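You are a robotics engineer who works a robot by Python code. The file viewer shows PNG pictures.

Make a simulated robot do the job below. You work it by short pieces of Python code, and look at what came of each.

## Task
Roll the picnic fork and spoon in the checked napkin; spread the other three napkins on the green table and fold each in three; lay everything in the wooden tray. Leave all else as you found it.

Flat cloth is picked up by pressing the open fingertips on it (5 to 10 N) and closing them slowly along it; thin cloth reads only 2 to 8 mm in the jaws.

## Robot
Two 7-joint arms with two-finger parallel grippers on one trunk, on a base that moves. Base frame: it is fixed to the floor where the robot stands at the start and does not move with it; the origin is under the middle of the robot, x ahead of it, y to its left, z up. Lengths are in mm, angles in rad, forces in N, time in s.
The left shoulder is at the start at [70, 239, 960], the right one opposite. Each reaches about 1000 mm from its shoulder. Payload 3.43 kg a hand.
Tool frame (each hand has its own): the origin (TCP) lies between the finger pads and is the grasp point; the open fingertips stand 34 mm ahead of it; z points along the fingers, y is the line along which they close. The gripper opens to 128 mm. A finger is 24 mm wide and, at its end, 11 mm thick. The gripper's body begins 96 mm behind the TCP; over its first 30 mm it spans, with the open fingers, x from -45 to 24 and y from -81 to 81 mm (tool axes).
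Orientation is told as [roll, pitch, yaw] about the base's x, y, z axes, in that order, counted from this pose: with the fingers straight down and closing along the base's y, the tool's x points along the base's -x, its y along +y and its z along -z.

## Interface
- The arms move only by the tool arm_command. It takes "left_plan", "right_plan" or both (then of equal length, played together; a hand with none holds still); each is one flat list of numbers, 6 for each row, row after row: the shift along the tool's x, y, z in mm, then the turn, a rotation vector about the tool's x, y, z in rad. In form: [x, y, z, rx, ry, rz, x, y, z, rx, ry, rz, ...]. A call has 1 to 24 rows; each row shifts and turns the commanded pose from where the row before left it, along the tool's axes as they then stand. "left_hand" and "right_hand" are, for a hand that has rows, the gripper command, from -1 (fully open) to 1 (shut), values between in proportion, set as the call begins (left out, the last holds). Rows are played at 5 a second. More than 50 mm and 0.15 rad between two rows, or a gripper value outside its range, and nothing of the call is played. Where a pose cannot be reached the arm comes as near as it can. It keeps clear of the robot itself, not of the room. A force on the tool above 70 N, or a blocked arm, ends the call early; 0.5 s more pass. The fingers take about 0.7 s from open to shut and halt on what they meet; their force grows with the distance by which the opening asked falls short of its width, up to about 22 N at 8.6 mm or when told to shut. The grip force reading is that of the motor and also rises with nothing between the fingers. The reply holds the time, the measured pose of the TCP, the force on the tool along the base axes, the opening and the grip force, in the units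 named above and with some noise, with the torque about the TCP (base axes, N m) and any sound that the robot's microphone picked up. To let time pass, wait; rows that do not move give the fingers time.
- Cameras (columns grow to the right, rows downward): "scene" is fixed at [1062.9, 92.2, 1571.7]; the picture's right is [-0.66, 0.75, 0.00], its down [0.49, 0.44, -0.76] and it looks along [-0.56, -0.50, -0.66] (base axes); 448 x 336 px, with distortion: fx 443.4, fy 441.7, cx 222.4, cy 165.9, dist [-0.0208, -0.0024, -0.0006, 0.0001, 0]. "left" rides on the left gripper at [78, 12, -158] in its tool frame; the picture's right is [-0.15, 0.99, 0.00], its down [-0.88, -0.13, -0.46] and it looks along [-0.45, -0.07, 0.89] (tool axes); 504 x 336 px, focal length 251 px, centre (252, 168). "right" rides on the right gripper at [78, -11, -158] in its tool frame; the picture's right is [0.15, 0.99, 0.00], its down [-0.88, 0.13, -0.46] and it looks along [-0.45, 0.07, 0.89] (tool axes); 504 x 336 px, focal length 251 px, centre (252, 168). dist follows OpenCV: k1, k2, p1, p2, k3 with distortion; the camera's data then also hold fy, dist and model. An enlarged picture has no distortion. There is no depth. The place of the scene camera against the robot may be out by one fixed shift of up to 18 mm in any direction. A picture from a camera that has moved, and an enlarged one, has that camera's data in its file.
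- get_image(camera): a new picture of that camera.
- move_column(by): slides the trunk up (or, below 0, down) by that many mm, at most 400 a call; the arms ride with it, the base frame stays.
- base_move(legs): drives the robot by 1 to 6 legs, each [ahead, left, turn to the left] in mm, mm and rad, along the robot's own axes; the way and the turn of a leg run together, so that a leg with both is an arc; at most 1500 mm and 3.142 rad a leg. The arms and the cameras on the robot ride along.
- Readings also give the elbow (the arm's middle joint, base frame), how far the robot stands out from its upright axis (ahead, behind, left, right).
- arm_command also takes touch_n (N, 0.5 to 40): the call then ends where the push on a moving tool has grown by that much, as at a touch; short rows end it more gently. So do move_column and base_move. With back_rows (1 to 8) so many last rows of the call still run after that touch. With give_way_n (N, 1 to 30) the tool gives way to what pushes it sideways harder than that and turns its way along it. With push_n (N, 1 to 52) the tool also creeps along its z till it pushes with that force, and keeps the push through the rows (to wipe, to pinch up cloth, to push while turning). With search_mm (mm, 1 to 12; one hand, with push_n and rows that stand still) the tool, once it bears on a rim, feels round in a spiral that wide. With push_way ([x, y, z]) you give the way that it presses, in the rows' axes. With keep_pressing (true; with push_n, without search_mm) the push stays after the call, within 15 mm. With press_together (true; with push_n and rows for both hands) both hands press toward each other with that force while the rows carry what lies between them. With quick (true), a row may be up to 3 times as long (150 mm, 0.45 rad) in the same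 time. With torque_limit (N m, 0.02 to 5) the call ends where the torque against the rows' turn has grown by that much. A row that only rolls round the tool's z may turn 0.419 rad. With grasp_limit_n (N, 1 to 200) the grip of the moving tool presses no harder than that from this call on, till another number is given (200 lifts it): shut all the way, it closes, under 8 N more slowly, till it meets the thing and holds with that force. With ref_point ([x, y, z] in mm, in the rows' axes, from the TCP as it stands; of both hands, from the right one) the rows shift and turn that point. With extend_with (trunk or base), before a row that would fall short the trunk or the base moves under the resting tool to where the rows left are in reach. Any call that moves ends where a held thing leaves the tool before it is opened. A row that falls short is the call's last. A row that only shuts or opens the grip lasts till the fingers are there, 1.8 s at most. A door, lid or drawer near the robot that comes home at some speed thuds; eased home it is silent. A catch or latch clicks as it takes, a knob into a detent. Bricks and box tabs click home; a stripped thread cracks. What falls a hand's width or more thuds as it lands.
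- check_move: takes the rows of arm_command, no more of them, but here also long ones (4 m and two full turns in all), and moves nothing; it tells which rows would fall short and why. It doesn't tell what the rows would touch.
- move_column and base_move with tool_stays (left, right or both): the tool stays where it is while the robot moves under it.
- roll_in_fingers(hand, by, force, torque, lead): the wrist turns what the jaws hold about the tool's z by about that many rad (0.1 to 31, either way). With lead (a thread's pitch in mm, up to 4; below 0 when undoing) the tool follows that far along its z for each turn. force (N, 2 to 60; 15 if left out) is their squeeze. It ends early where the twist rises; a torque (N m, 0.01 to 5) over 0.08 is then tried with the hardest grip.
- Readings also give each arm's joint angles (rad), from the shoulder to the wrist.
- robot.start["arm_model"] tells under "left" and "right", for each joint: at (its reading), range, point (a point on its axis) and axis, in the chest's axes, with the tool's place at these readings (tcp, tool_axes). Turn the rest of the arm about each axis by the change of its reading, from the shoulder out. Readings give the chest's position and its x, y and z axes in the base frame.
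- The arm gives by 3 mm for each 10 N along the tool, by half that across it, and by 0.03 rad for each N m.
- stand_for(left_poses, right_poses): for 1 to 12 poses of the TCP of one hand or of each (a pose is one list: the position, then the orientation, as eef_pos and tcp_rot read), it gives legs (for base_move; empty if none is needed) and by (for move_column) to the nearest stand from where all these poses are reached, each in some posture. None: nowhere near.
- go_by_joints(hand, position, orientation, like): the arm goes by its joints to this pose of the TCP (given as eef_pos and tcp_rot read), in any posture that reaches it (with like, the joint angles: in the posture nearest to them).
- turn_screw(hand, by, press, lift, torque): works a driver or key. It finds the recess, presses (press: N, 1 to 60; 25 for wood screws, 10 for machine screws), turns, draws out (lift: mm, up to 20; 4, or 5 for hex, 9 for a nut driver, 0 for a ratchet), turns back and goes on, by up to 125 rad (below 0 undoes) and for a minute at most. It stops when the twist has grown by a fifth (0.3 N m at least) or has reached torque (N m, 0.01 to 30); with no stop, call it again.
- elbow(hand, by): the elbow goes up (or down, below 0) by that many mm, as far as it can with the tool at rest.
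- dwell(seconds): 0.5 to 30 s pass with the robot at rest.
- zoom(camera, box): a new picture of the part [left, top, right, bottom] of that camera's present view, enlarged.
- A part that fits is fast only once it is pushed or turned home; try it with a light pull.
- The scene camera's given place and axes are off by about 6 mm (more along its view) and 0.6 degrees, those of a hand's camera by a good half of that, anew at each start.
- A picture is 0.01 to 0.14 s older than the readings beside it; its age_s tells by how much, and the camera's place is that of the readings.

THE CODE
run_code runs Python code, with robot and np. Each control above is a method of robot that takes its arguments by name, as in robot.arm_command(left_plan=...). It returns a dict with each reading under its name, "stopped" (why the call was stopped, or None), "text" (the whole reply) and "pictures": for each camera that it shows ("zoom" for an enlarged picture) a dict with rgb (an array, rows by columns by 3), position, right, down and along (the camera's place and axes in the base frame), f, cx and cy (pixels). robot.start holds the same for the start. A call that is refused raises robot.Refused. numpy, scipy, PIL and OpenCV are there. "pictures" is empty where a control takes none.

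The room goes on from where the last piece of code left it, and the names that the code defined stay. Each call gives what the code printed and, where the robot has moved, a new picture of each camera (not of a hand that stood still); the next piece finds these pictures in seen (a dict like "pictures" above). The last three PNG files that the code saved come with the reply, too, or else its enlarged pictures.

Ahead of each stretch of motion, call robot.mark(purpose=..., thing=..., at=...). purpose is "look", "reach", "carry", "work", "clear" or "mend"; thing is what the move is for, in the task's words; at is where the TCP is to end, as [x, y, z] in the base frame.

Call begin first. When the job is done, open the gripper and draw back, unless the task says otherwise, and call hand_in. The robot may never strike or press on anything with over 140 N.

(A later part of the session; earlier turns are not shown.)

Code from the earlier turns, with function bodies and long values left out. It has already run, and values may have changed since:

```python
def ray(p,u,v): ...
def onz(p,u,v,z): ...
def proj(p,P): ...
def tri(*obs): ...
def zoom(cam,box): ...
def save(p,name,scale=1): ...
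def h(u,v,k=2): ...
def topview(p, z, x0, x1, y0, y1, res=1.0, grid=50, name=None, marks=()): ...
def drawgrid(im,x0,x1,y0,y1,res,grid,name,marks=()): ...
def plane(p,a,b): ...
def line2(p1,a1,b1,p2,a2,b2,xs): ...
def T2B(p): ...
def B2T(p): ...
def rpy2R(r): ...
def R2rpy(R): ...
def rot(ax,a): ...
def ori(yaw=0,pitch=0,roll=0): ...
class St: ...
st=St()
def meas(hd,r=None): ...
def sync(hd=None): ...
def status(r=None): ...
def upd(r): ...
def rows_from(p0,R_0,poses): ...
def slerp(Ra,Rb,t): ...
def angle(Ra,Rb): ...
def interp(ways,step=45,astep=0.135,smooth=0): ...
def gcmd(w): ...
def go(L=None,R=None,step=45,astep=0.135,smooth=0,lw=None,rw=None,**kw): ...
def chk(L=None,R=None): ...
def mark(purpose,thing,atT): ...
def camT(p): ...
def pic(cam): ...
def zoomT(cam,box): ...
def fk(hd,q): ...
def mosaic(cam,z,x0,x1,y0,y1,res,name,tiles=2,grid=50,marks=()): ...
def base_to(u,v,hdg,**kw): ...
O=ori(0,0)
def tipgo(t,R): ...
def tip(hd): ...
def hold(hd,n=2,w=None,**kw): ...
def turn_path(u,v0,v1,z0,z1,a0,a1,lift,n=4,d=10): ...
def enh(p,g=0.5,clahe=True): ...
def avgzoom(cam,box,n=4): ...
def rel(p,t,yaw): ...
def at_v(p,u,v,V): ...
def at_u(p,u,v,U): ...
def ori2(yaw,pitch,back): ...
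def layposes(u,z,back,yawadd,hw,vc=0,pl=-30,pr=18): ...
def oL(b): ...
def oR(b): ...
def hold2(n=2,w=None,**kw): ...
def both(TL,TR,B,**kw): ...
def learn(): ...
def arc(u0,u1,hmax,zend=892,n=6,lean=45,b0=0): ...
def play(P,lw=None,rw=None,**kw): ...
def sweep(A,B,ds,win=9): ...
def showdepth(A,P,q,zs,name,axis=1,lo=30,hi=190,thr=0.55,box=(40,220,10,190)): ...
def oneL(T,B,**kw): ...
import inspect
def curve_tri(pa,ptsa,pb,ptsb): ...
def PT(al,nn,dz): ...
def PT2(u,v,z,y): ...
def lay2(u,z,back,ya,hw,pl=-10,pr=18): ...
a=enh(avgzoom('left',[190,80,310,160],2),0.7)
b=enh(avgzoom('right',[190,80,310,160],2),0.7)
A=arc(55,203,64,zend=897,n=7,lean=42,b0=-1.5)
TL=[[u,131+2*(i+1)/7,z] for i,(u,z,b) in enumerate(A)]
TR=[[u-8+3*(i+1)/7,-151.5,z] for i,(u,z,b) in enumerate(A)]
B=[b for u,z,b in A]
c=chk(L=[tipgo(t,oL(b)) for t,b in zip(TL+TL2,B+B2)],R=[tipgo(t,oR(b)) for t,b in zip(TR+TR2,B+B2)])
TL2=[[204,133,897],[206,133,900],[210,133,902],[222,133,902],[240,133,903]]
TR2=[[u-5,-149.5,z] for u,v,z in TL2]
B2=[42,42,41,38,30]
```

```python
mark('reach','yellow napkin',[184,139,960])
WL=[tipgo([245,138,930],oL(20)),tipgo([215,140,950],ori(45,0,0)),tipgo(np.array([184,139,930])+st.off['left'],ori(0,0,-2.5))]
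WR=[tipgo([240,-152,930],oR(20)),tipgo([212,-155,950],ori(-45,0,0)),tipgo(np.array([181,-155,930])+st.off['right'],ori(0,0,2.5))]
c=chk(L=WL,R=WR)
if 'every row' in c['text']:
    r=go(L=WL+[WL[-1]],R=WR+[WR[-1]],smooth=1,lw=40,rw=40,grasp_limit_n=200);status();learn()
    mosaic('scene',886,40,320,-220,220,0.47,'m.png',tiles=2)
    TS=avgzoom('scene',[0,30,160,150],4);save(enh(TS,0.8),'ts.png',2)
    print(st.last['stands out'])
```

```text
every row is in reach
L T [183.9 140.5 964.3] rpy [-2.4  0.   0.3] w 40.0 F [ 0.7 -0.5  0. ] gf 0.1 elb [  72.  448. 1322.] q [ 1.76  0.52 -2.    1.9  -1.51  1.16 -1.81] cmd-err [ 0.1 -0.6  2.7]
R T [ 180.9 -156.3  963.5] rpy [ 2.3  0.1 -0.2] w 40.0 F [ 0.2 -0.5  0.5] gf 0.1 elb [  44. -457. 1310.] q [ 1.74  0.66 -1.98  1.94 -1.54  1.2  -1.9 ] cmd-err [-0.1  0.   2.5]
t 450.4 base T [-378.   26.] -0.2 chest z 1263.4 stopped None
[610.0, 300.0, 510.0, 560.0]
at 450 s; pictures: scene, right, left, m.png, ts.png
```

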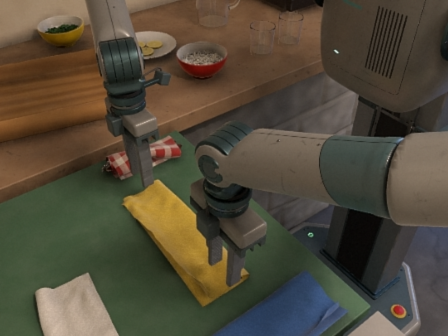

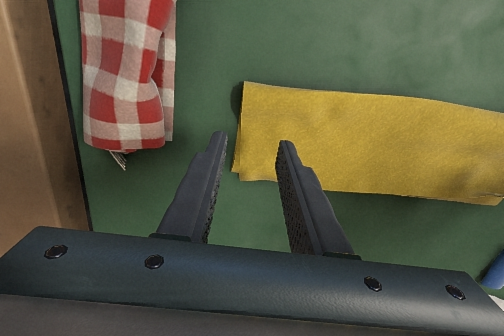

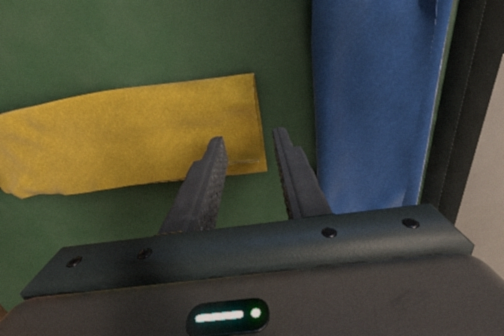

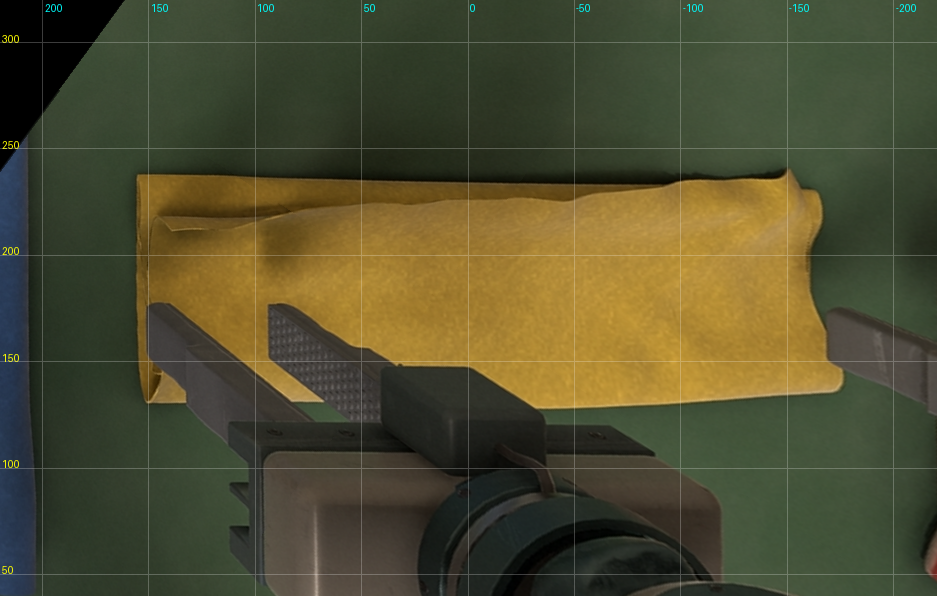

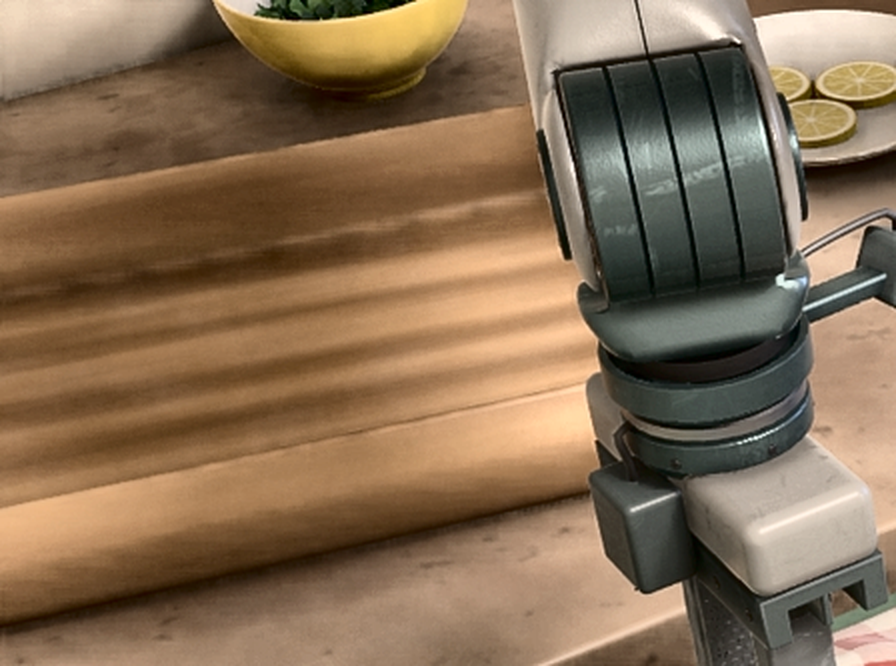

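```python
S0=camT(robot.start['pictures']['scene'])
save(enh(S0['rgb'][0:150,0:330],0.8),'s0.png',3)
topview(S0,900,-500,520,-1050,-300,1.0,100,'t900.png')
topview(S0,955,-20,520,-900,-380,0.55,50,'t955.png');
```

```text
at 450 s; pictures: s0.png, t900.png, t955.png
```

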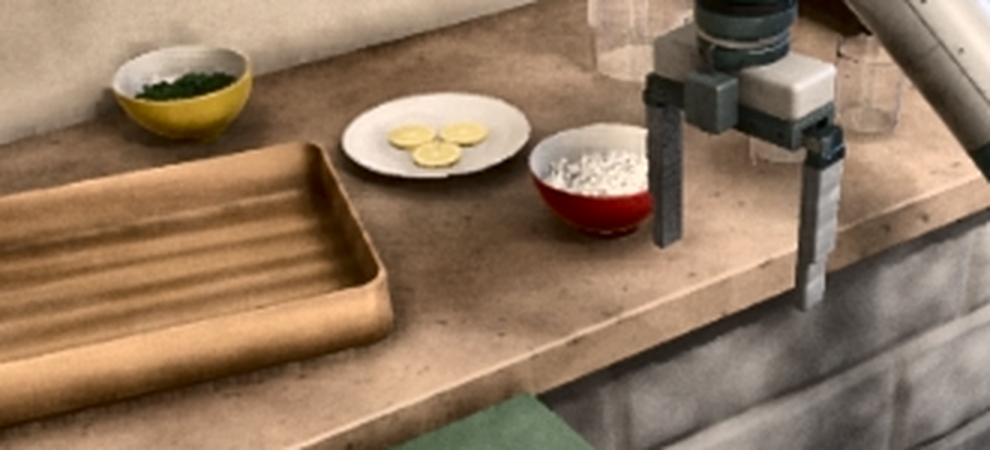

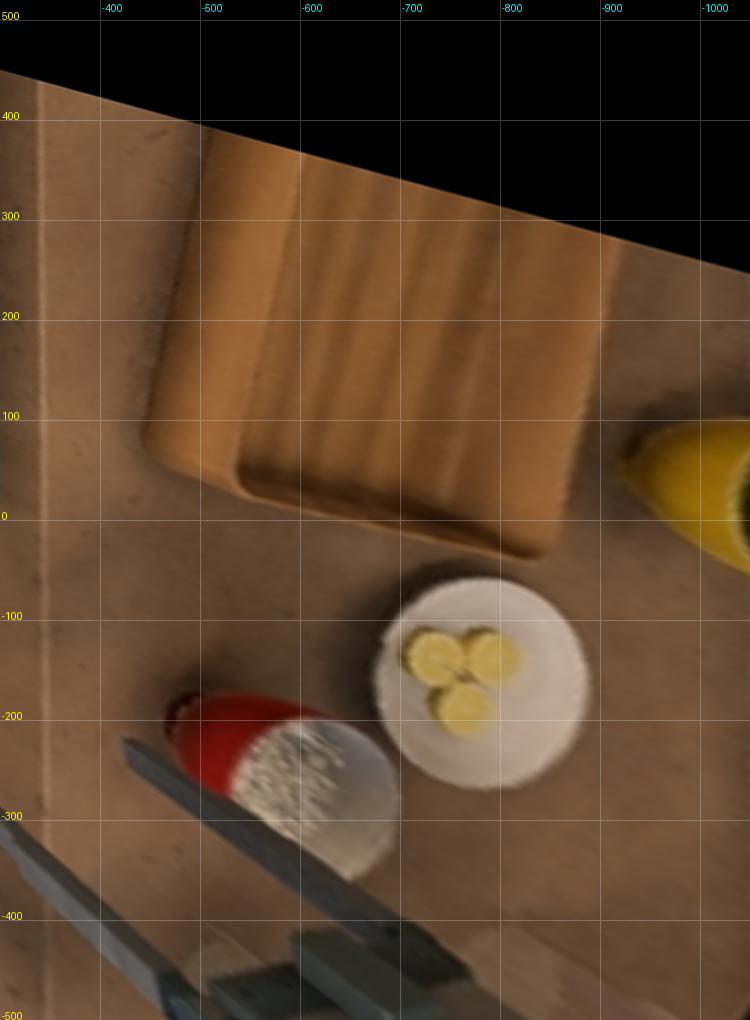

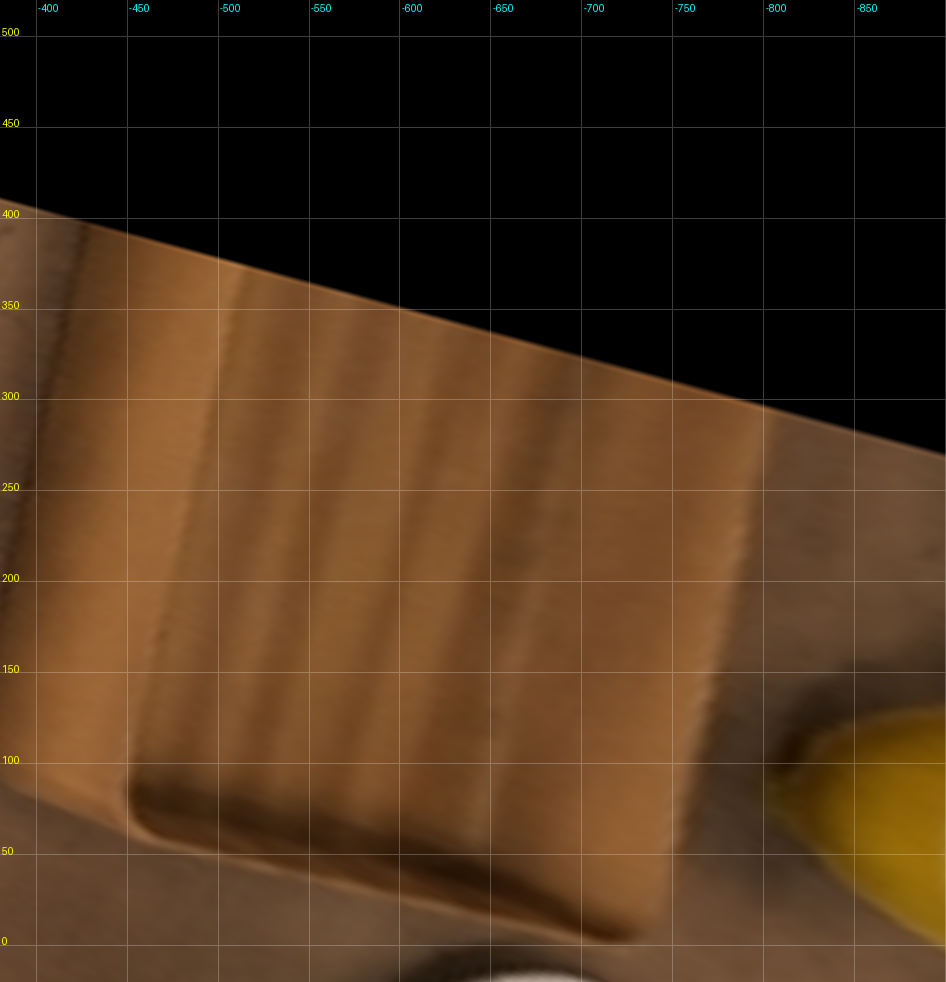

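```python
status()
a=np.hstack([enh(robot.start['pictures']['left'],0.6),enh(robot.start['pictures']['right'],0.6)])
save(a,'st.png')
print(st.last['chest position'],robot.start['chest position'],st.last['trunk travel left (down, up)'])
am=robot.start['arm_model']['left']
print({k:(v if k!='joints' else None) for k,v in am.items()} if isinstance(am,dict) else am)
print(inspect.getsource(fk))
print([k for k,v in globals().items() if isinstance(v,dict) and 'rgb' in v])
```

```text
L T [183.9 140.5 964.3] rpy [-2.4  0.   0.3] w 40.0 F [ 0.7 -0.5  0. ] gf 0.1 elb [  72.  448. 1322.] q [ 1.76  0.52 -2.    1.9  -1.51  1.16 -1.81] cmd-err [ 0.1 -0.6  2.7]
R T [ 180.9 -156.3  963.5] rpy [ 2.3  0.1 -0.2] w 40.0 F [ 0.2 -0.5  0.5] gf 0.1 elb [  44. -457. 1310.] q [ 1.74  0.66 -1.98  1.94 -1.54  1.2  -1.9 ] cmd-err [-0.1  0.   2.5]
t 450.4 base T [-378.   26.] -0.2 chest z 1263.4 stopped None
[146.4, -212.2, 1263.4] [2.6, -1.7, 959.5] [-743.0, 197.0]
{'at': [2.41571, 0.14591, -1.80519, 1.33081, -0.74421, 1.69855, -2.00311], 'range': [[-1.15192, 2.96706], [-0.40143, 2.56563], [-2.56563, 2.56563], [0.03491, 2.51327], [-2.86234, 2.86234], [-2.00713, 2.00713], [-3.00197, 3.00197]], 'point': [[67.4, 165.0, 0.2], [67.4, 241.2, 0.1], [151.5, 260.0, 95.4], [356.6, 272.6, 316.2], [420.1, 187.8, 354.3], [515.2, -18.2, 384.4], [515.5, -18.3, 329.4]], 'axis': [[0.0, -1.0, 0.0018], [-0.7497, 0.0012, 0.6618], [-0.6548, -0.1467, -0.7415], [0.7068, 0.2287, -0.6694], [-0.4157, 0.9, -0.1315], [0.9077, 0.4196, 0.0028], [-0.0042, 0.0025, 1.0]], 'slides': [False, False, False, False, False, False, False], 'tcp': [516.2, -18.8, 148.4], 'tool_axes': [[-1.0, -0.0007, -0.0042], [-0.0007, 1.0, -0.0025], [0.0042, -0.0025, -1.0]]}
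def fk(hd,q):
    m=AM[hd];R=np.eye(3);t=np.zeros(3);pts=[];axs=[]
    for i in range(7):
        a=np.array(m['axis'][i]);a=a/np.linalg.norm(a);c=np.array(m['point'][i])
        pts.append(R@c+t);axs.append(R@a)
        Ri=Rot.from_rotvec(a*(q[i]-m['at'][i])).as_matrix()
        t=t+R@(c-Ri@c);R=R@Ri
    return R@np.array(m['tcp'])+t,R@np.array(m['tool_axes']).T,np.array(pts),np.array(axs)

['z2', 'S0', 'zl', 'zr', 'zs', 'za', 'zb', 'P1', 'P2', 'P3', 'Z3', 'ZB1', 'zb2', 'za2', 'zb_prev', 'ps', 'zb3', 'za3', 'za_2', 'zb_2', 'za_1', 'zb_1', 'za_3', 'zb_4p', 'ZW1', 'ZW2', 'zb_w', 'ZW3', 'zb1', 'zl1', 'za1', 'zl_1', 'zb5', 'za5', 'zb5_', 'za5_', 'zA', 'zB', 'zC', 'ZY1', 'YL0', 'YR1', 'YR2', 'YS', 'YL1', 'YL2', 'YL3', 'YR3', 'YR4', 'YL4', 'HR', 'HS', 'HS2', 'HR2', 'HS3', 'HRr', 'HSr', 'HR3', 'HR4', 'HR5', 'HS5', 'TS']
at 450 s; pictures: st.png
```

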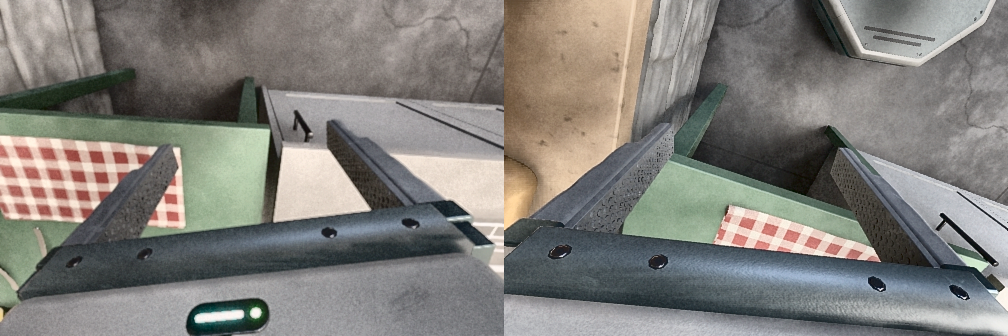

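```python
SL=camT(robot.start['pictures']['left']);SR=camT(robot.start['pictures']['right'])
a=np.hstack([topview(SL,0,-350,250,-480,120,1.25),topview(SR,0,-350,250,-480,120,1.25)])
i1=drawgrid(enh(topview(SL,0,-350,250,-480,120,0.8),0.6).copy(),-350,250,-480,120,0.8,50,'g1.png',())
i2=drawgrid(enh(topview(SR,0,-650,250,-480,420,1.0),0.6).copy(),-650,250,-480,420,1.0,50,'g2.png',())
save(enh(avgzoom('scene',[270,190,448,324],3),0.7),'g3.png',2)
print(B2T([0,0,0]))
```

```text
[-562.46061079  197.60076242    0.        ]
at 450 s; pictures: g1.png, g2.png, g3.png
```

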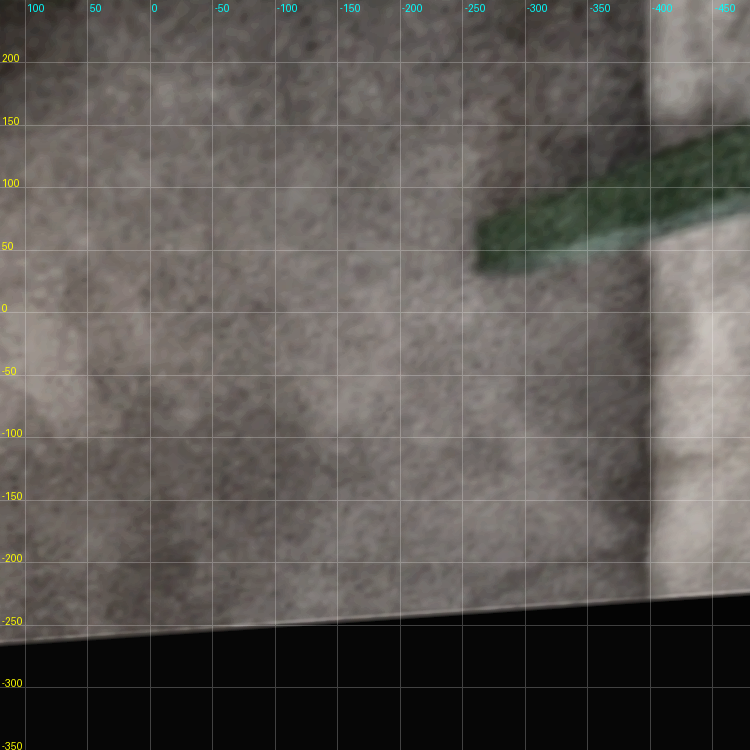

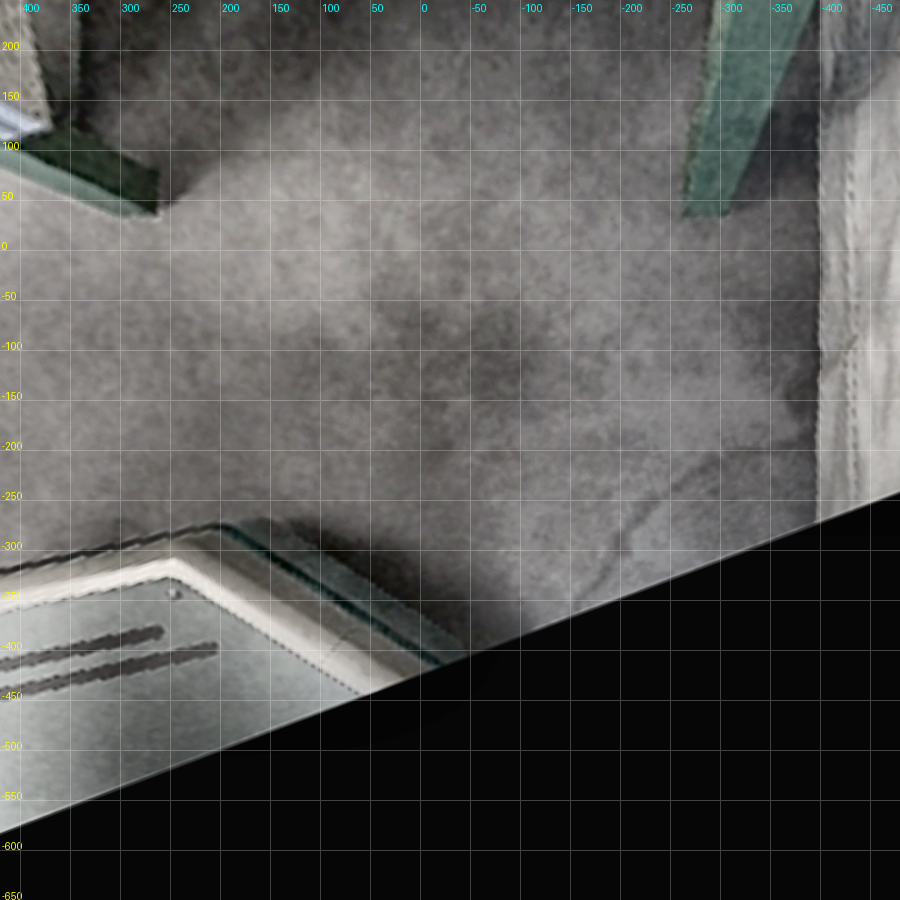

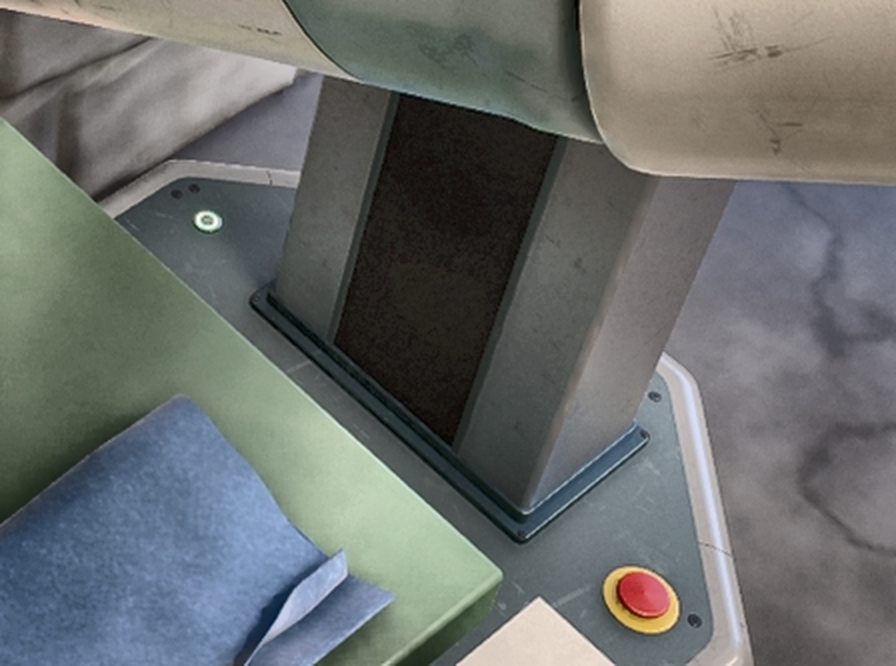

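```python
mosaic('left',884,110,260,70,220,0.2,'ml.png',tiles=1,grid=10)
mosaic('right',884,110,260,-230,-80,0.2,'mr.png',tiles=1,grid=10)
TC=np.array([231,-636.]);TA=-12.
def TP(a,b,z):
    t=np.radians(TA);return np.array([TC[0]+a*np.cos(t)+b*np.sin(t),TC[1]+a*np.sin(t)-b*np.cos(t),z])
def reach(base,hdg,hd,tp,R,zs=1263):
    t=np.radians(hdg);s=1 if hd=='left' else -1
    sh=np.array([base[0]+67*np.cos(t)-s*241*np.sin(t),base[1]+67*np.sin(t)+s*241*np.cos(t),zs])
    return np.linalg.norm(np.array(tp)-270*R[:,2]-sh)
for hdg in (-60,-70,-75,-80,-85):
    print(hdg,[(b,round(reach((-220,-30),hdg,'left',TP(150,b,925),ori(TA-90,0,-18))),round(reach((-220,-30),hdg,'right',TP(-150,b,925),ori(TA-90,0,18)))) for b in (-88,-38,12)])
```

```text
-60 [(-88, 782, 515), (-38, 817, 537), (12, 852, 562)]
-70 [(-88, 744, 557), (-38, 777, 579), (12, 812, 605)]
-75 [(-88, 726, 577), (-38, 759, 600), (12, 793, 626)]
-80 [(-88, 710, 597), (-38, 742, 620), (12, 776, 647)]
-85 [(-88, 696, 616), (-38, 727, 640), (12, 760, 667)]
at 450 s; pictures: ml.png, mr.png
```

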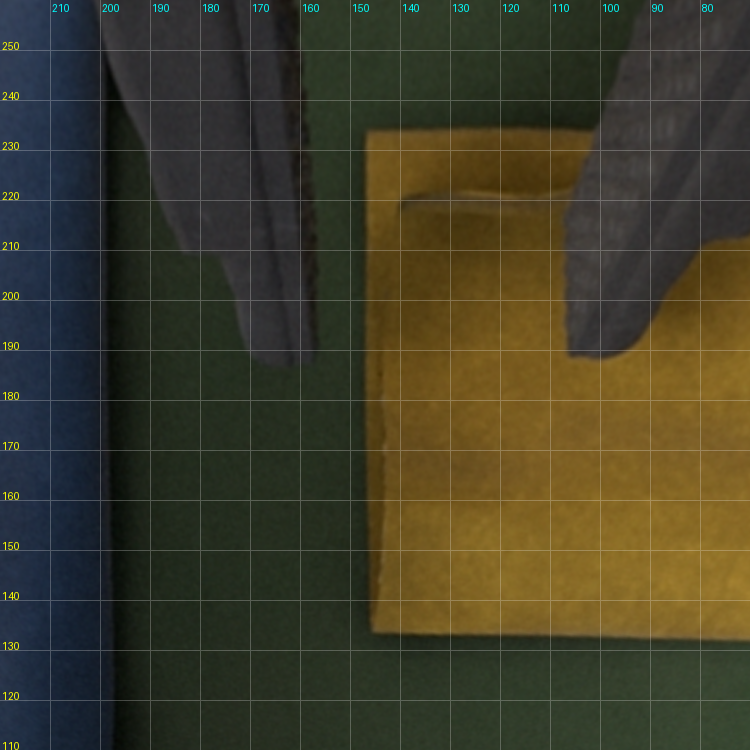

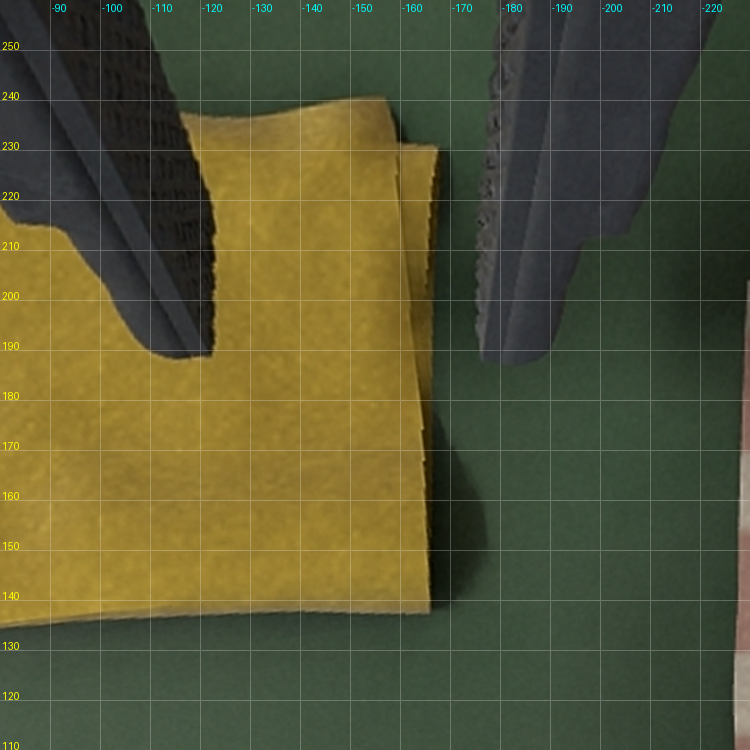

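```python
def endpinch(tl,tr,RL,RR,zpre=897,inw=18,press=6):
    tl=np.array(tl,float);tr=np.array(tr,float)
    L=[tipgo(np.r_[tl,z]+st.off['left'],RL) for z in (zpre,884)];R=[tipgo(np.r_[tr,z]+st.off['right'],RR) for z in (zpre,884)]
    r=go(L=L,R=R,step=35)
    r=hold2(4,push_n=press);status()
    e=np.r_[tl-tr,0];e/=np.linalg.norm(e)
    pl,Rl=st.cmd['left'];pr,Rr=st.cmd['right']
    fr=[.3,.6,.85,1,1,1,1]
    r=go(L=[(pl-e*inw*f,Rl) for f in fr],R=[(pr+e*inw*f,Rr) for f in fr],lw=0,rw=0,push_n=press,grasp_limit_n=20);status()
    print(tip('left'),tip('right'),np.linalg.norm(tip('left')-tip('right')))
def bothzoom(box=[170,70,330,190],g=0.7,name='z.png'):
    a=enh(avgzoom('left',box,2),g);b=enh(avgzoom('right',box,2),g);save(np.hstack([b,a]),name,1.5)
mark('work','yellow napkin',[184,119,915])
endpinch([184,137],[184,-154],ori(0,0,-2.5),ori(0,0,2.5))
bothzoom()
mosaic('scene',886,40,320,-220,220,0.47,'m.png',tiles=2);
```

```text
L T [183.4 138.2 915.2] rpy [-2.2  0.   0.4] w 40.0 F [-1.5 -0.3  8.6] gf 0.1 elb [  80.  441. 1290.] q [ 1.67  0.5  -2.03  1.86 -1.59  1.12 -1.79] cmd-err [0. 0. 0.]
R T [ 183.9 -156.   915.1] rpy [ 2.3  0.1 -0.3] w 40.0 F [ 0.1 -0.7  2.8] gf 0.0 elb [  50. -451. 1280.] q [ 1.65  0.64 -2.    1.89 -1.62  1.15 -1.89] cmd-err [0. 0. 0.]
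t 452.6 base T [-378.   25.] -0.2 chest z 1263.5 stopped None
L T [184.  120.  915.9] rpy [-2.5  0.3  0.4] w 3.2 F [1.1 1.2 5.9] gf 22.8 elb [  86.  427. 1288.] q [ 1.67  0.46 -2.01  1.84 -1.58  1.12 -1.78] cmd-err [0. 0. 0.]
R T [ 184.4 -137.4  918. ] rpy [ 2.4  0.1 -0.3] w 4.7 F [-0.5 -1.6  5.6] gf 22.5 elb [  59. -437. 1280.] q [ 1.65  0.61 -1.99  1.89 -1.61  1.16 -1.86] cmd-err [0. 0. 0.]
t 454.3 base T [-378.   26.] -0.2 chest z 1263.4 stopped None
[183.83841089 118.49659595 881.93333128] [ 184.34716889 -136.00595895  884.03005153] 254.5117001658856
at 454 s; pictures: scene, right, left, z.png, m.png
```

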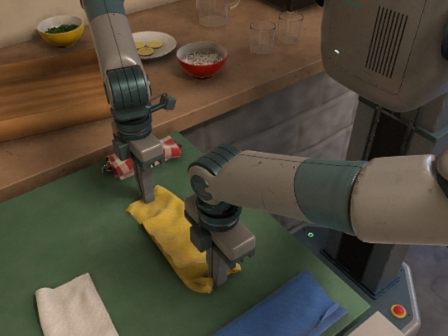

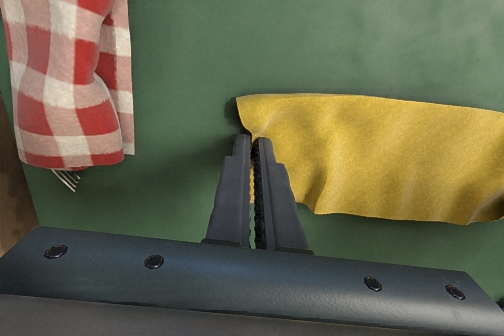

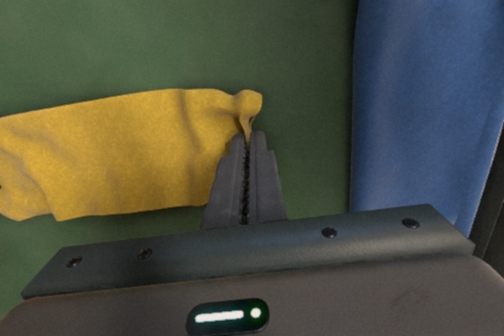

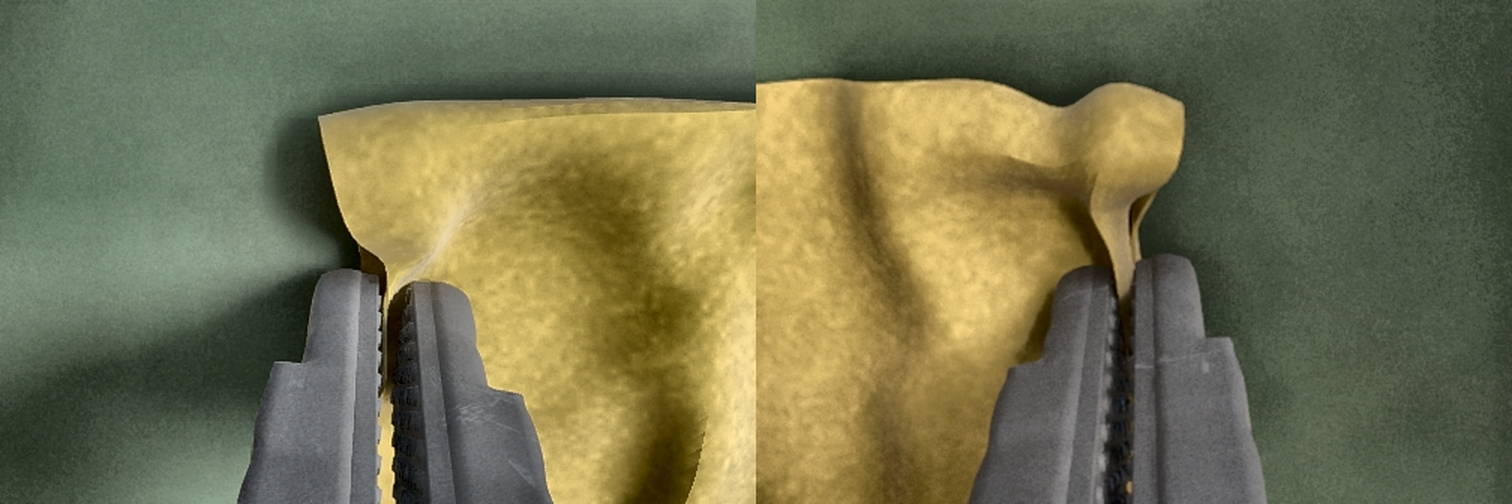

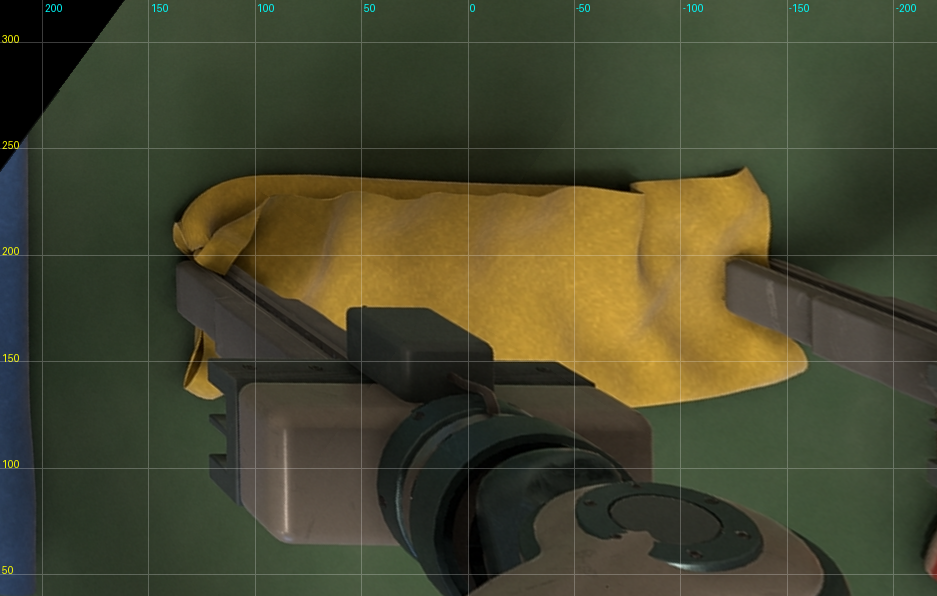

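```python
def strip(c,z,hw,ang=90,lean=15,pitch=0,off=True):
    "both hands on a strip with middle c; ang: direction from the right to the left hand"
    e=np.array([np.cos(np.radians(ang)),np.sin(np.radians(ang)),0]);c=np.array([c[0],c[1],z],float)
    o=st.off if off else {'left':0,'right':0}
    return tipgo(c+e*hw+o['left'],ori(ang-90,pitch,-lean)),tipgo(c-e*hw+o['right'],ori(ang-90,pitch,lean))
def go2(P,**kw): return go(L=[p[0] for p in P],R=[p[1] for p in P],**kw)
def chk2(P): return 'every row' in chk(L=[p[0] for p in P],R=[p[1] for p in P])['text']
mark('carry','yellow napkin',[184,140,975])
P=[strip([184,-8.7],900,128.5,lean=7),strip([184,-8.7],945,131,lean=15)]
r=go2(P+[P[-1]],step=25,astep=0.08);status();print(np.linalg.norm(tip('left')-tip('right')))
bothzoom([130,50,370,210])
save(enh(avgzoom('scene',[90,150,290,300],3),0.7),'hs.png',2)
```

```text
L T [184.2 130.6 978.2] rpy [-15.1  -0.2  -0.1] w 3.2 F [ 0.5 -1.4 -1. ] gf 21.8 elb [  50.  493. 1299.] q [ 1.7   0.64 -1.9   1.93 -1.48  1.05 -1.91] cmd-err [-0.  -0.   2.3]
R T [ 183.5 -149.1  978. ] rpy [15.   0.2  0.2] w 2.0 F [ 0.3  0.4 -0.3] gf 22.3 elb [  17. -496. 1288.] q [ 1.68  0.78 -1.87  1.94 -1.46  1.1  -2.03] cmd-err [0.5 0.6 2.3]
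t 456.0 base T [-378.   26.] -0.2 chest z 1263.4 stopped None
261.9907695338006
at 456 s; pictures: scene, right, left, z.png, hs.png
```

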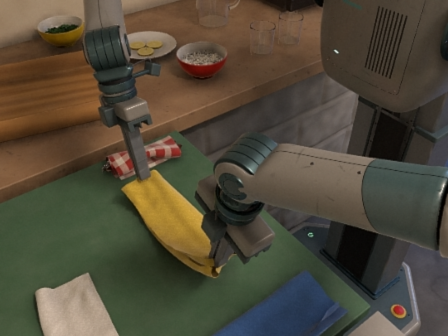

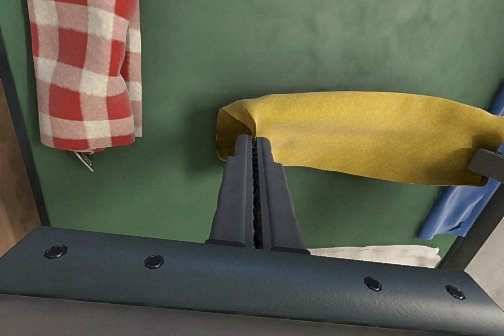

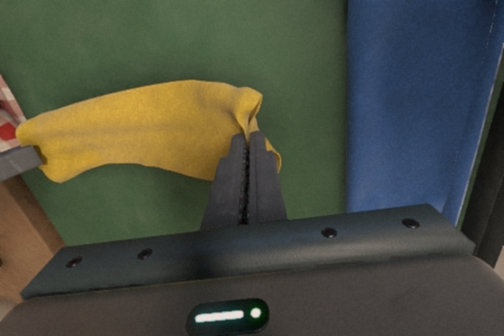

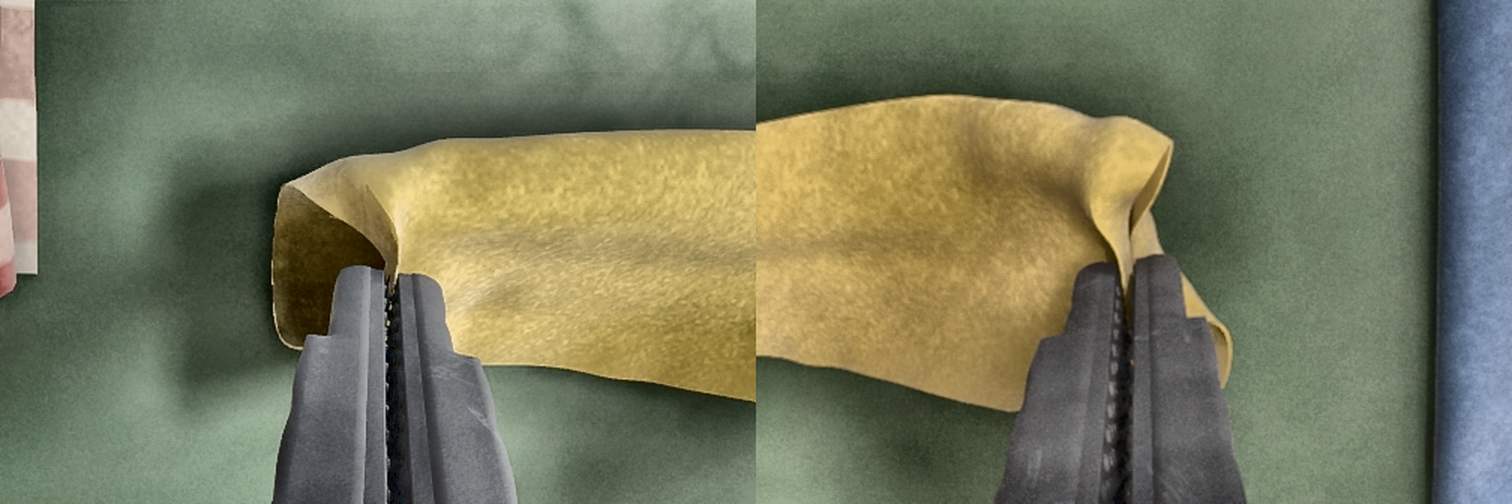

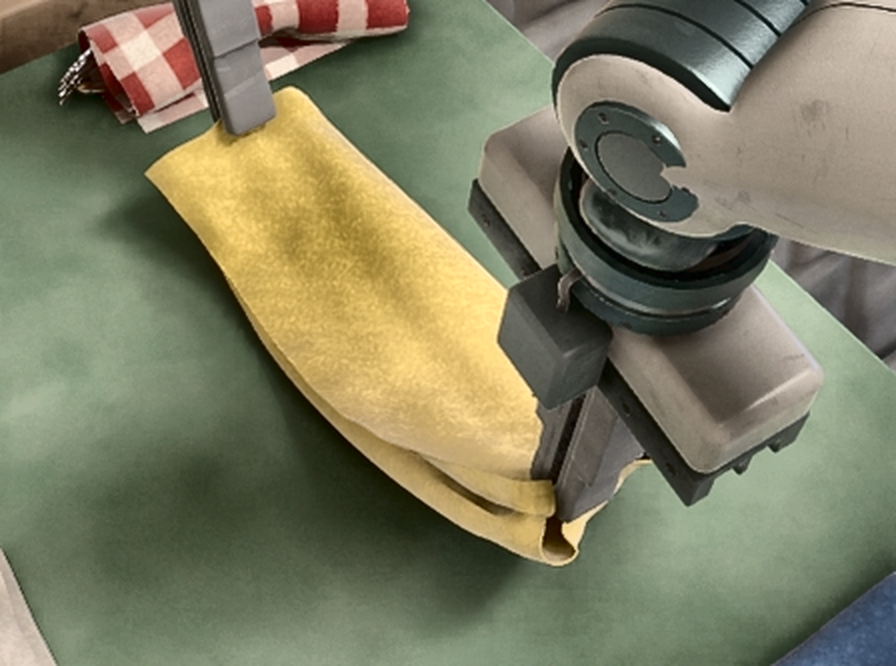

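```python
mark('mend','yellow napkin',[184,-150,950])
P=[strip([184,-8.7],915,131,lean=14),strip([184,-8.7],890,131,lean=12)]
r=go2(P,step=22,astep=0.08);learn()
o=st.off['right']
W=[tipgo(np.array(t)+o,ori(0,0,b)) for t,b in [([184,-140,891],12),([184,-142,893],12),([184,-152,897],12),([184,-164,905],10),([184,-155,930],3),([184,-132,925],0)]]
r=go(R=W,rw=22,grasp_limit_n=200);status()
bothzoom([130,50,370,210])
mosaic('right',884,110,260,-210,-60,0.2,'mr.png',tiles=1,grid=10)
mosaic('scene',886,40,320,-220,220,0.47,'m.png',tiles=2);
```

```text
L T [183.9 129.  923. ] rpy [-12.   -0.3  -0.2] w 3.2 F [ 1.4 -0.8 -0.3] gf 21.6 elb [  63.  474. 1275.] q [ 1.64  0.59 -1.96  1.89 -1.57  1.01 -1.87] cmd-err [ 0.2 -0.2  2.9]
R T [ 184.3 -131.5  958.8] rpy [0.1 0.  0.1] w 21.8 F [-0.3 -0.2  1.1] gf 0.2 elb [  61. -429. 1308.] q [ 1.73  0.58 -1.97  1.91 -1.55  1.23 -1.85] cmd-err [0.6 0.2 2.1]
t 459.1 base T [-378.   26.] -0.2 chest z 1261.9 stopped None
at 459 s; pictures: scene, right, left, z.png, mr.png, m.png
```

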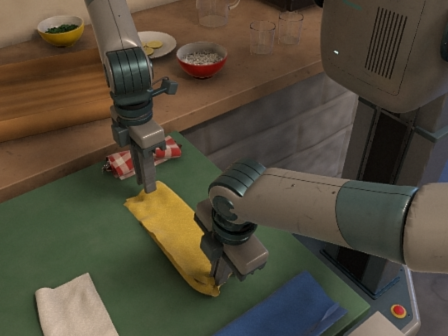

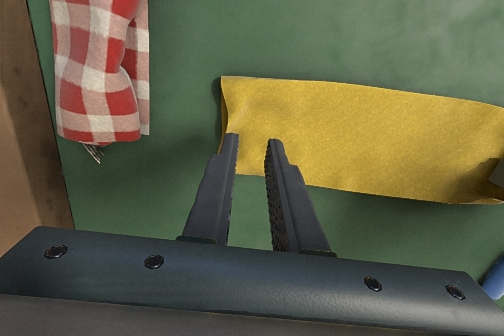

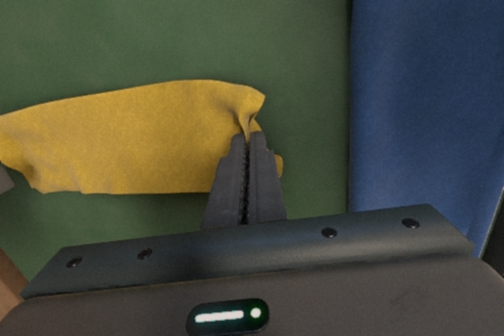

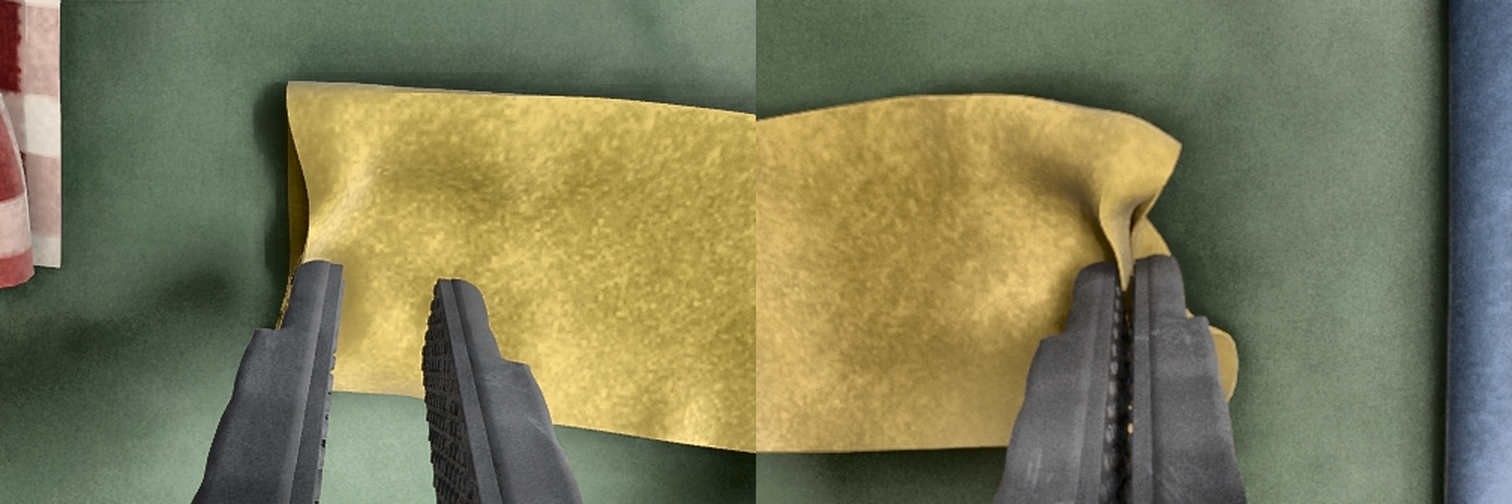

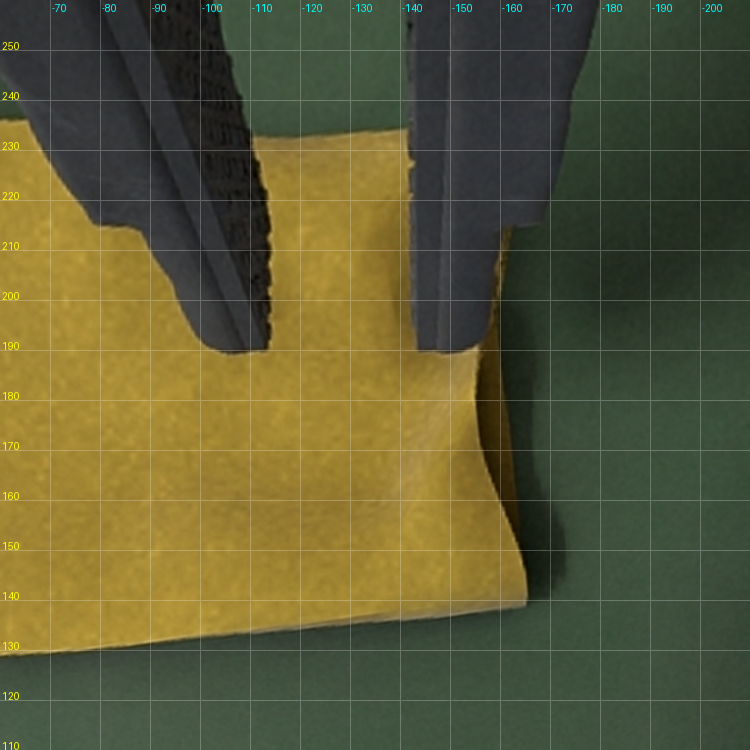

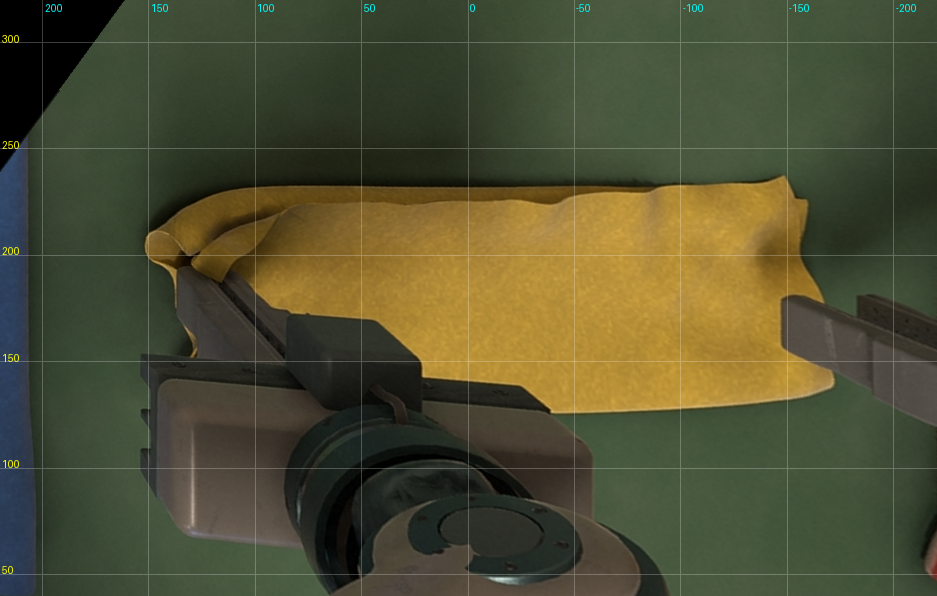

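```python
learn();o=st.off['right']
mark('mend','yellow napkin',[184,-121,917])
pl,Rl=st.cmd['left']
WR=[tipgo(np.array([184,-121,z])+o,O) for z in (912,900,890,884,884,884)]
WL=[(pl+[0,dv,dz],Rl) for dv,dz in ((0,0),(0,0),(0,0),(0,0),(-12,2),(-23,4))]
r=go(L=WL,R=WR,rw=44,grasp_limit_n=200)
r=hold('right',4,push_n=8);status()
r=hold('right',8,w=0,push_n=8,grasp_limit_n=20);status()
print(tip('left'),tip('right'))
save(enh(avgzoom('right',[170,70,330,190],3),0.7),'z.png',2)
mosaic('scene',886,40,320,-220,220,0.47,'m.png',tiles=2);
```

```text
L T [183.8 106.8 927.6] rpy [-12.   -0.3  -0.2] w 3.2 F [ 0.5 -0.5 -1.3] gf 22.0 elb [  72.  456. 1276.] q [ 1.64  0.54 -1.95  1.88 -1.57  1.02 -1.83] cmd-err [ 0.4 -1.   2.3]
R T [ 184.1 -120.7  916.1] rpy [-0.1 -0.1  0.1] w 43.9 F [-0.5 -0.2  9.9] gf 0.1 elb [  71. -415. 1280.] q [ 1.65  0.55 -1.99  1.88 -1.62  1.19 -1.82] cmd-err [0. 0. 0.]
t 462.0 base T [-378.   25.] -0.2 chest z 1262.0 stopped None
L T [183.8 106.7 927.7] rpy [-12.   -0.3  -0.2] w 3.2 F [ 0.5 -0.4 -1.3] gf 22.1 elb [  72.  456. 1276.] q [ 1.64  0.54 -1.95  1.88 -1.57  1.02 -1.83] cmd-err [ 0.3 -0.8  2.2]
R T [ 184.5 -121.2  916. ] rpy [-0.2 -0.2  0.1] w 2.1 F [-0.3 -0.5  7.7] gf 5.1 elb [  71. -415. 1280.] q [ 1.65  0.55 -1.99  1.88 -1.63  1.2  -1.82] cmd-err [0. 0. 0.]
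t 468.6 base T [-378.   26.] -0.2 chest z 1261.9 stopped None
[183.95749555  99.59801605 894.44029364] [ 184.57102315 -121.28911826  882.000425  ]
at 469 s; pictures: scene, right, left, z.png, m.png
```

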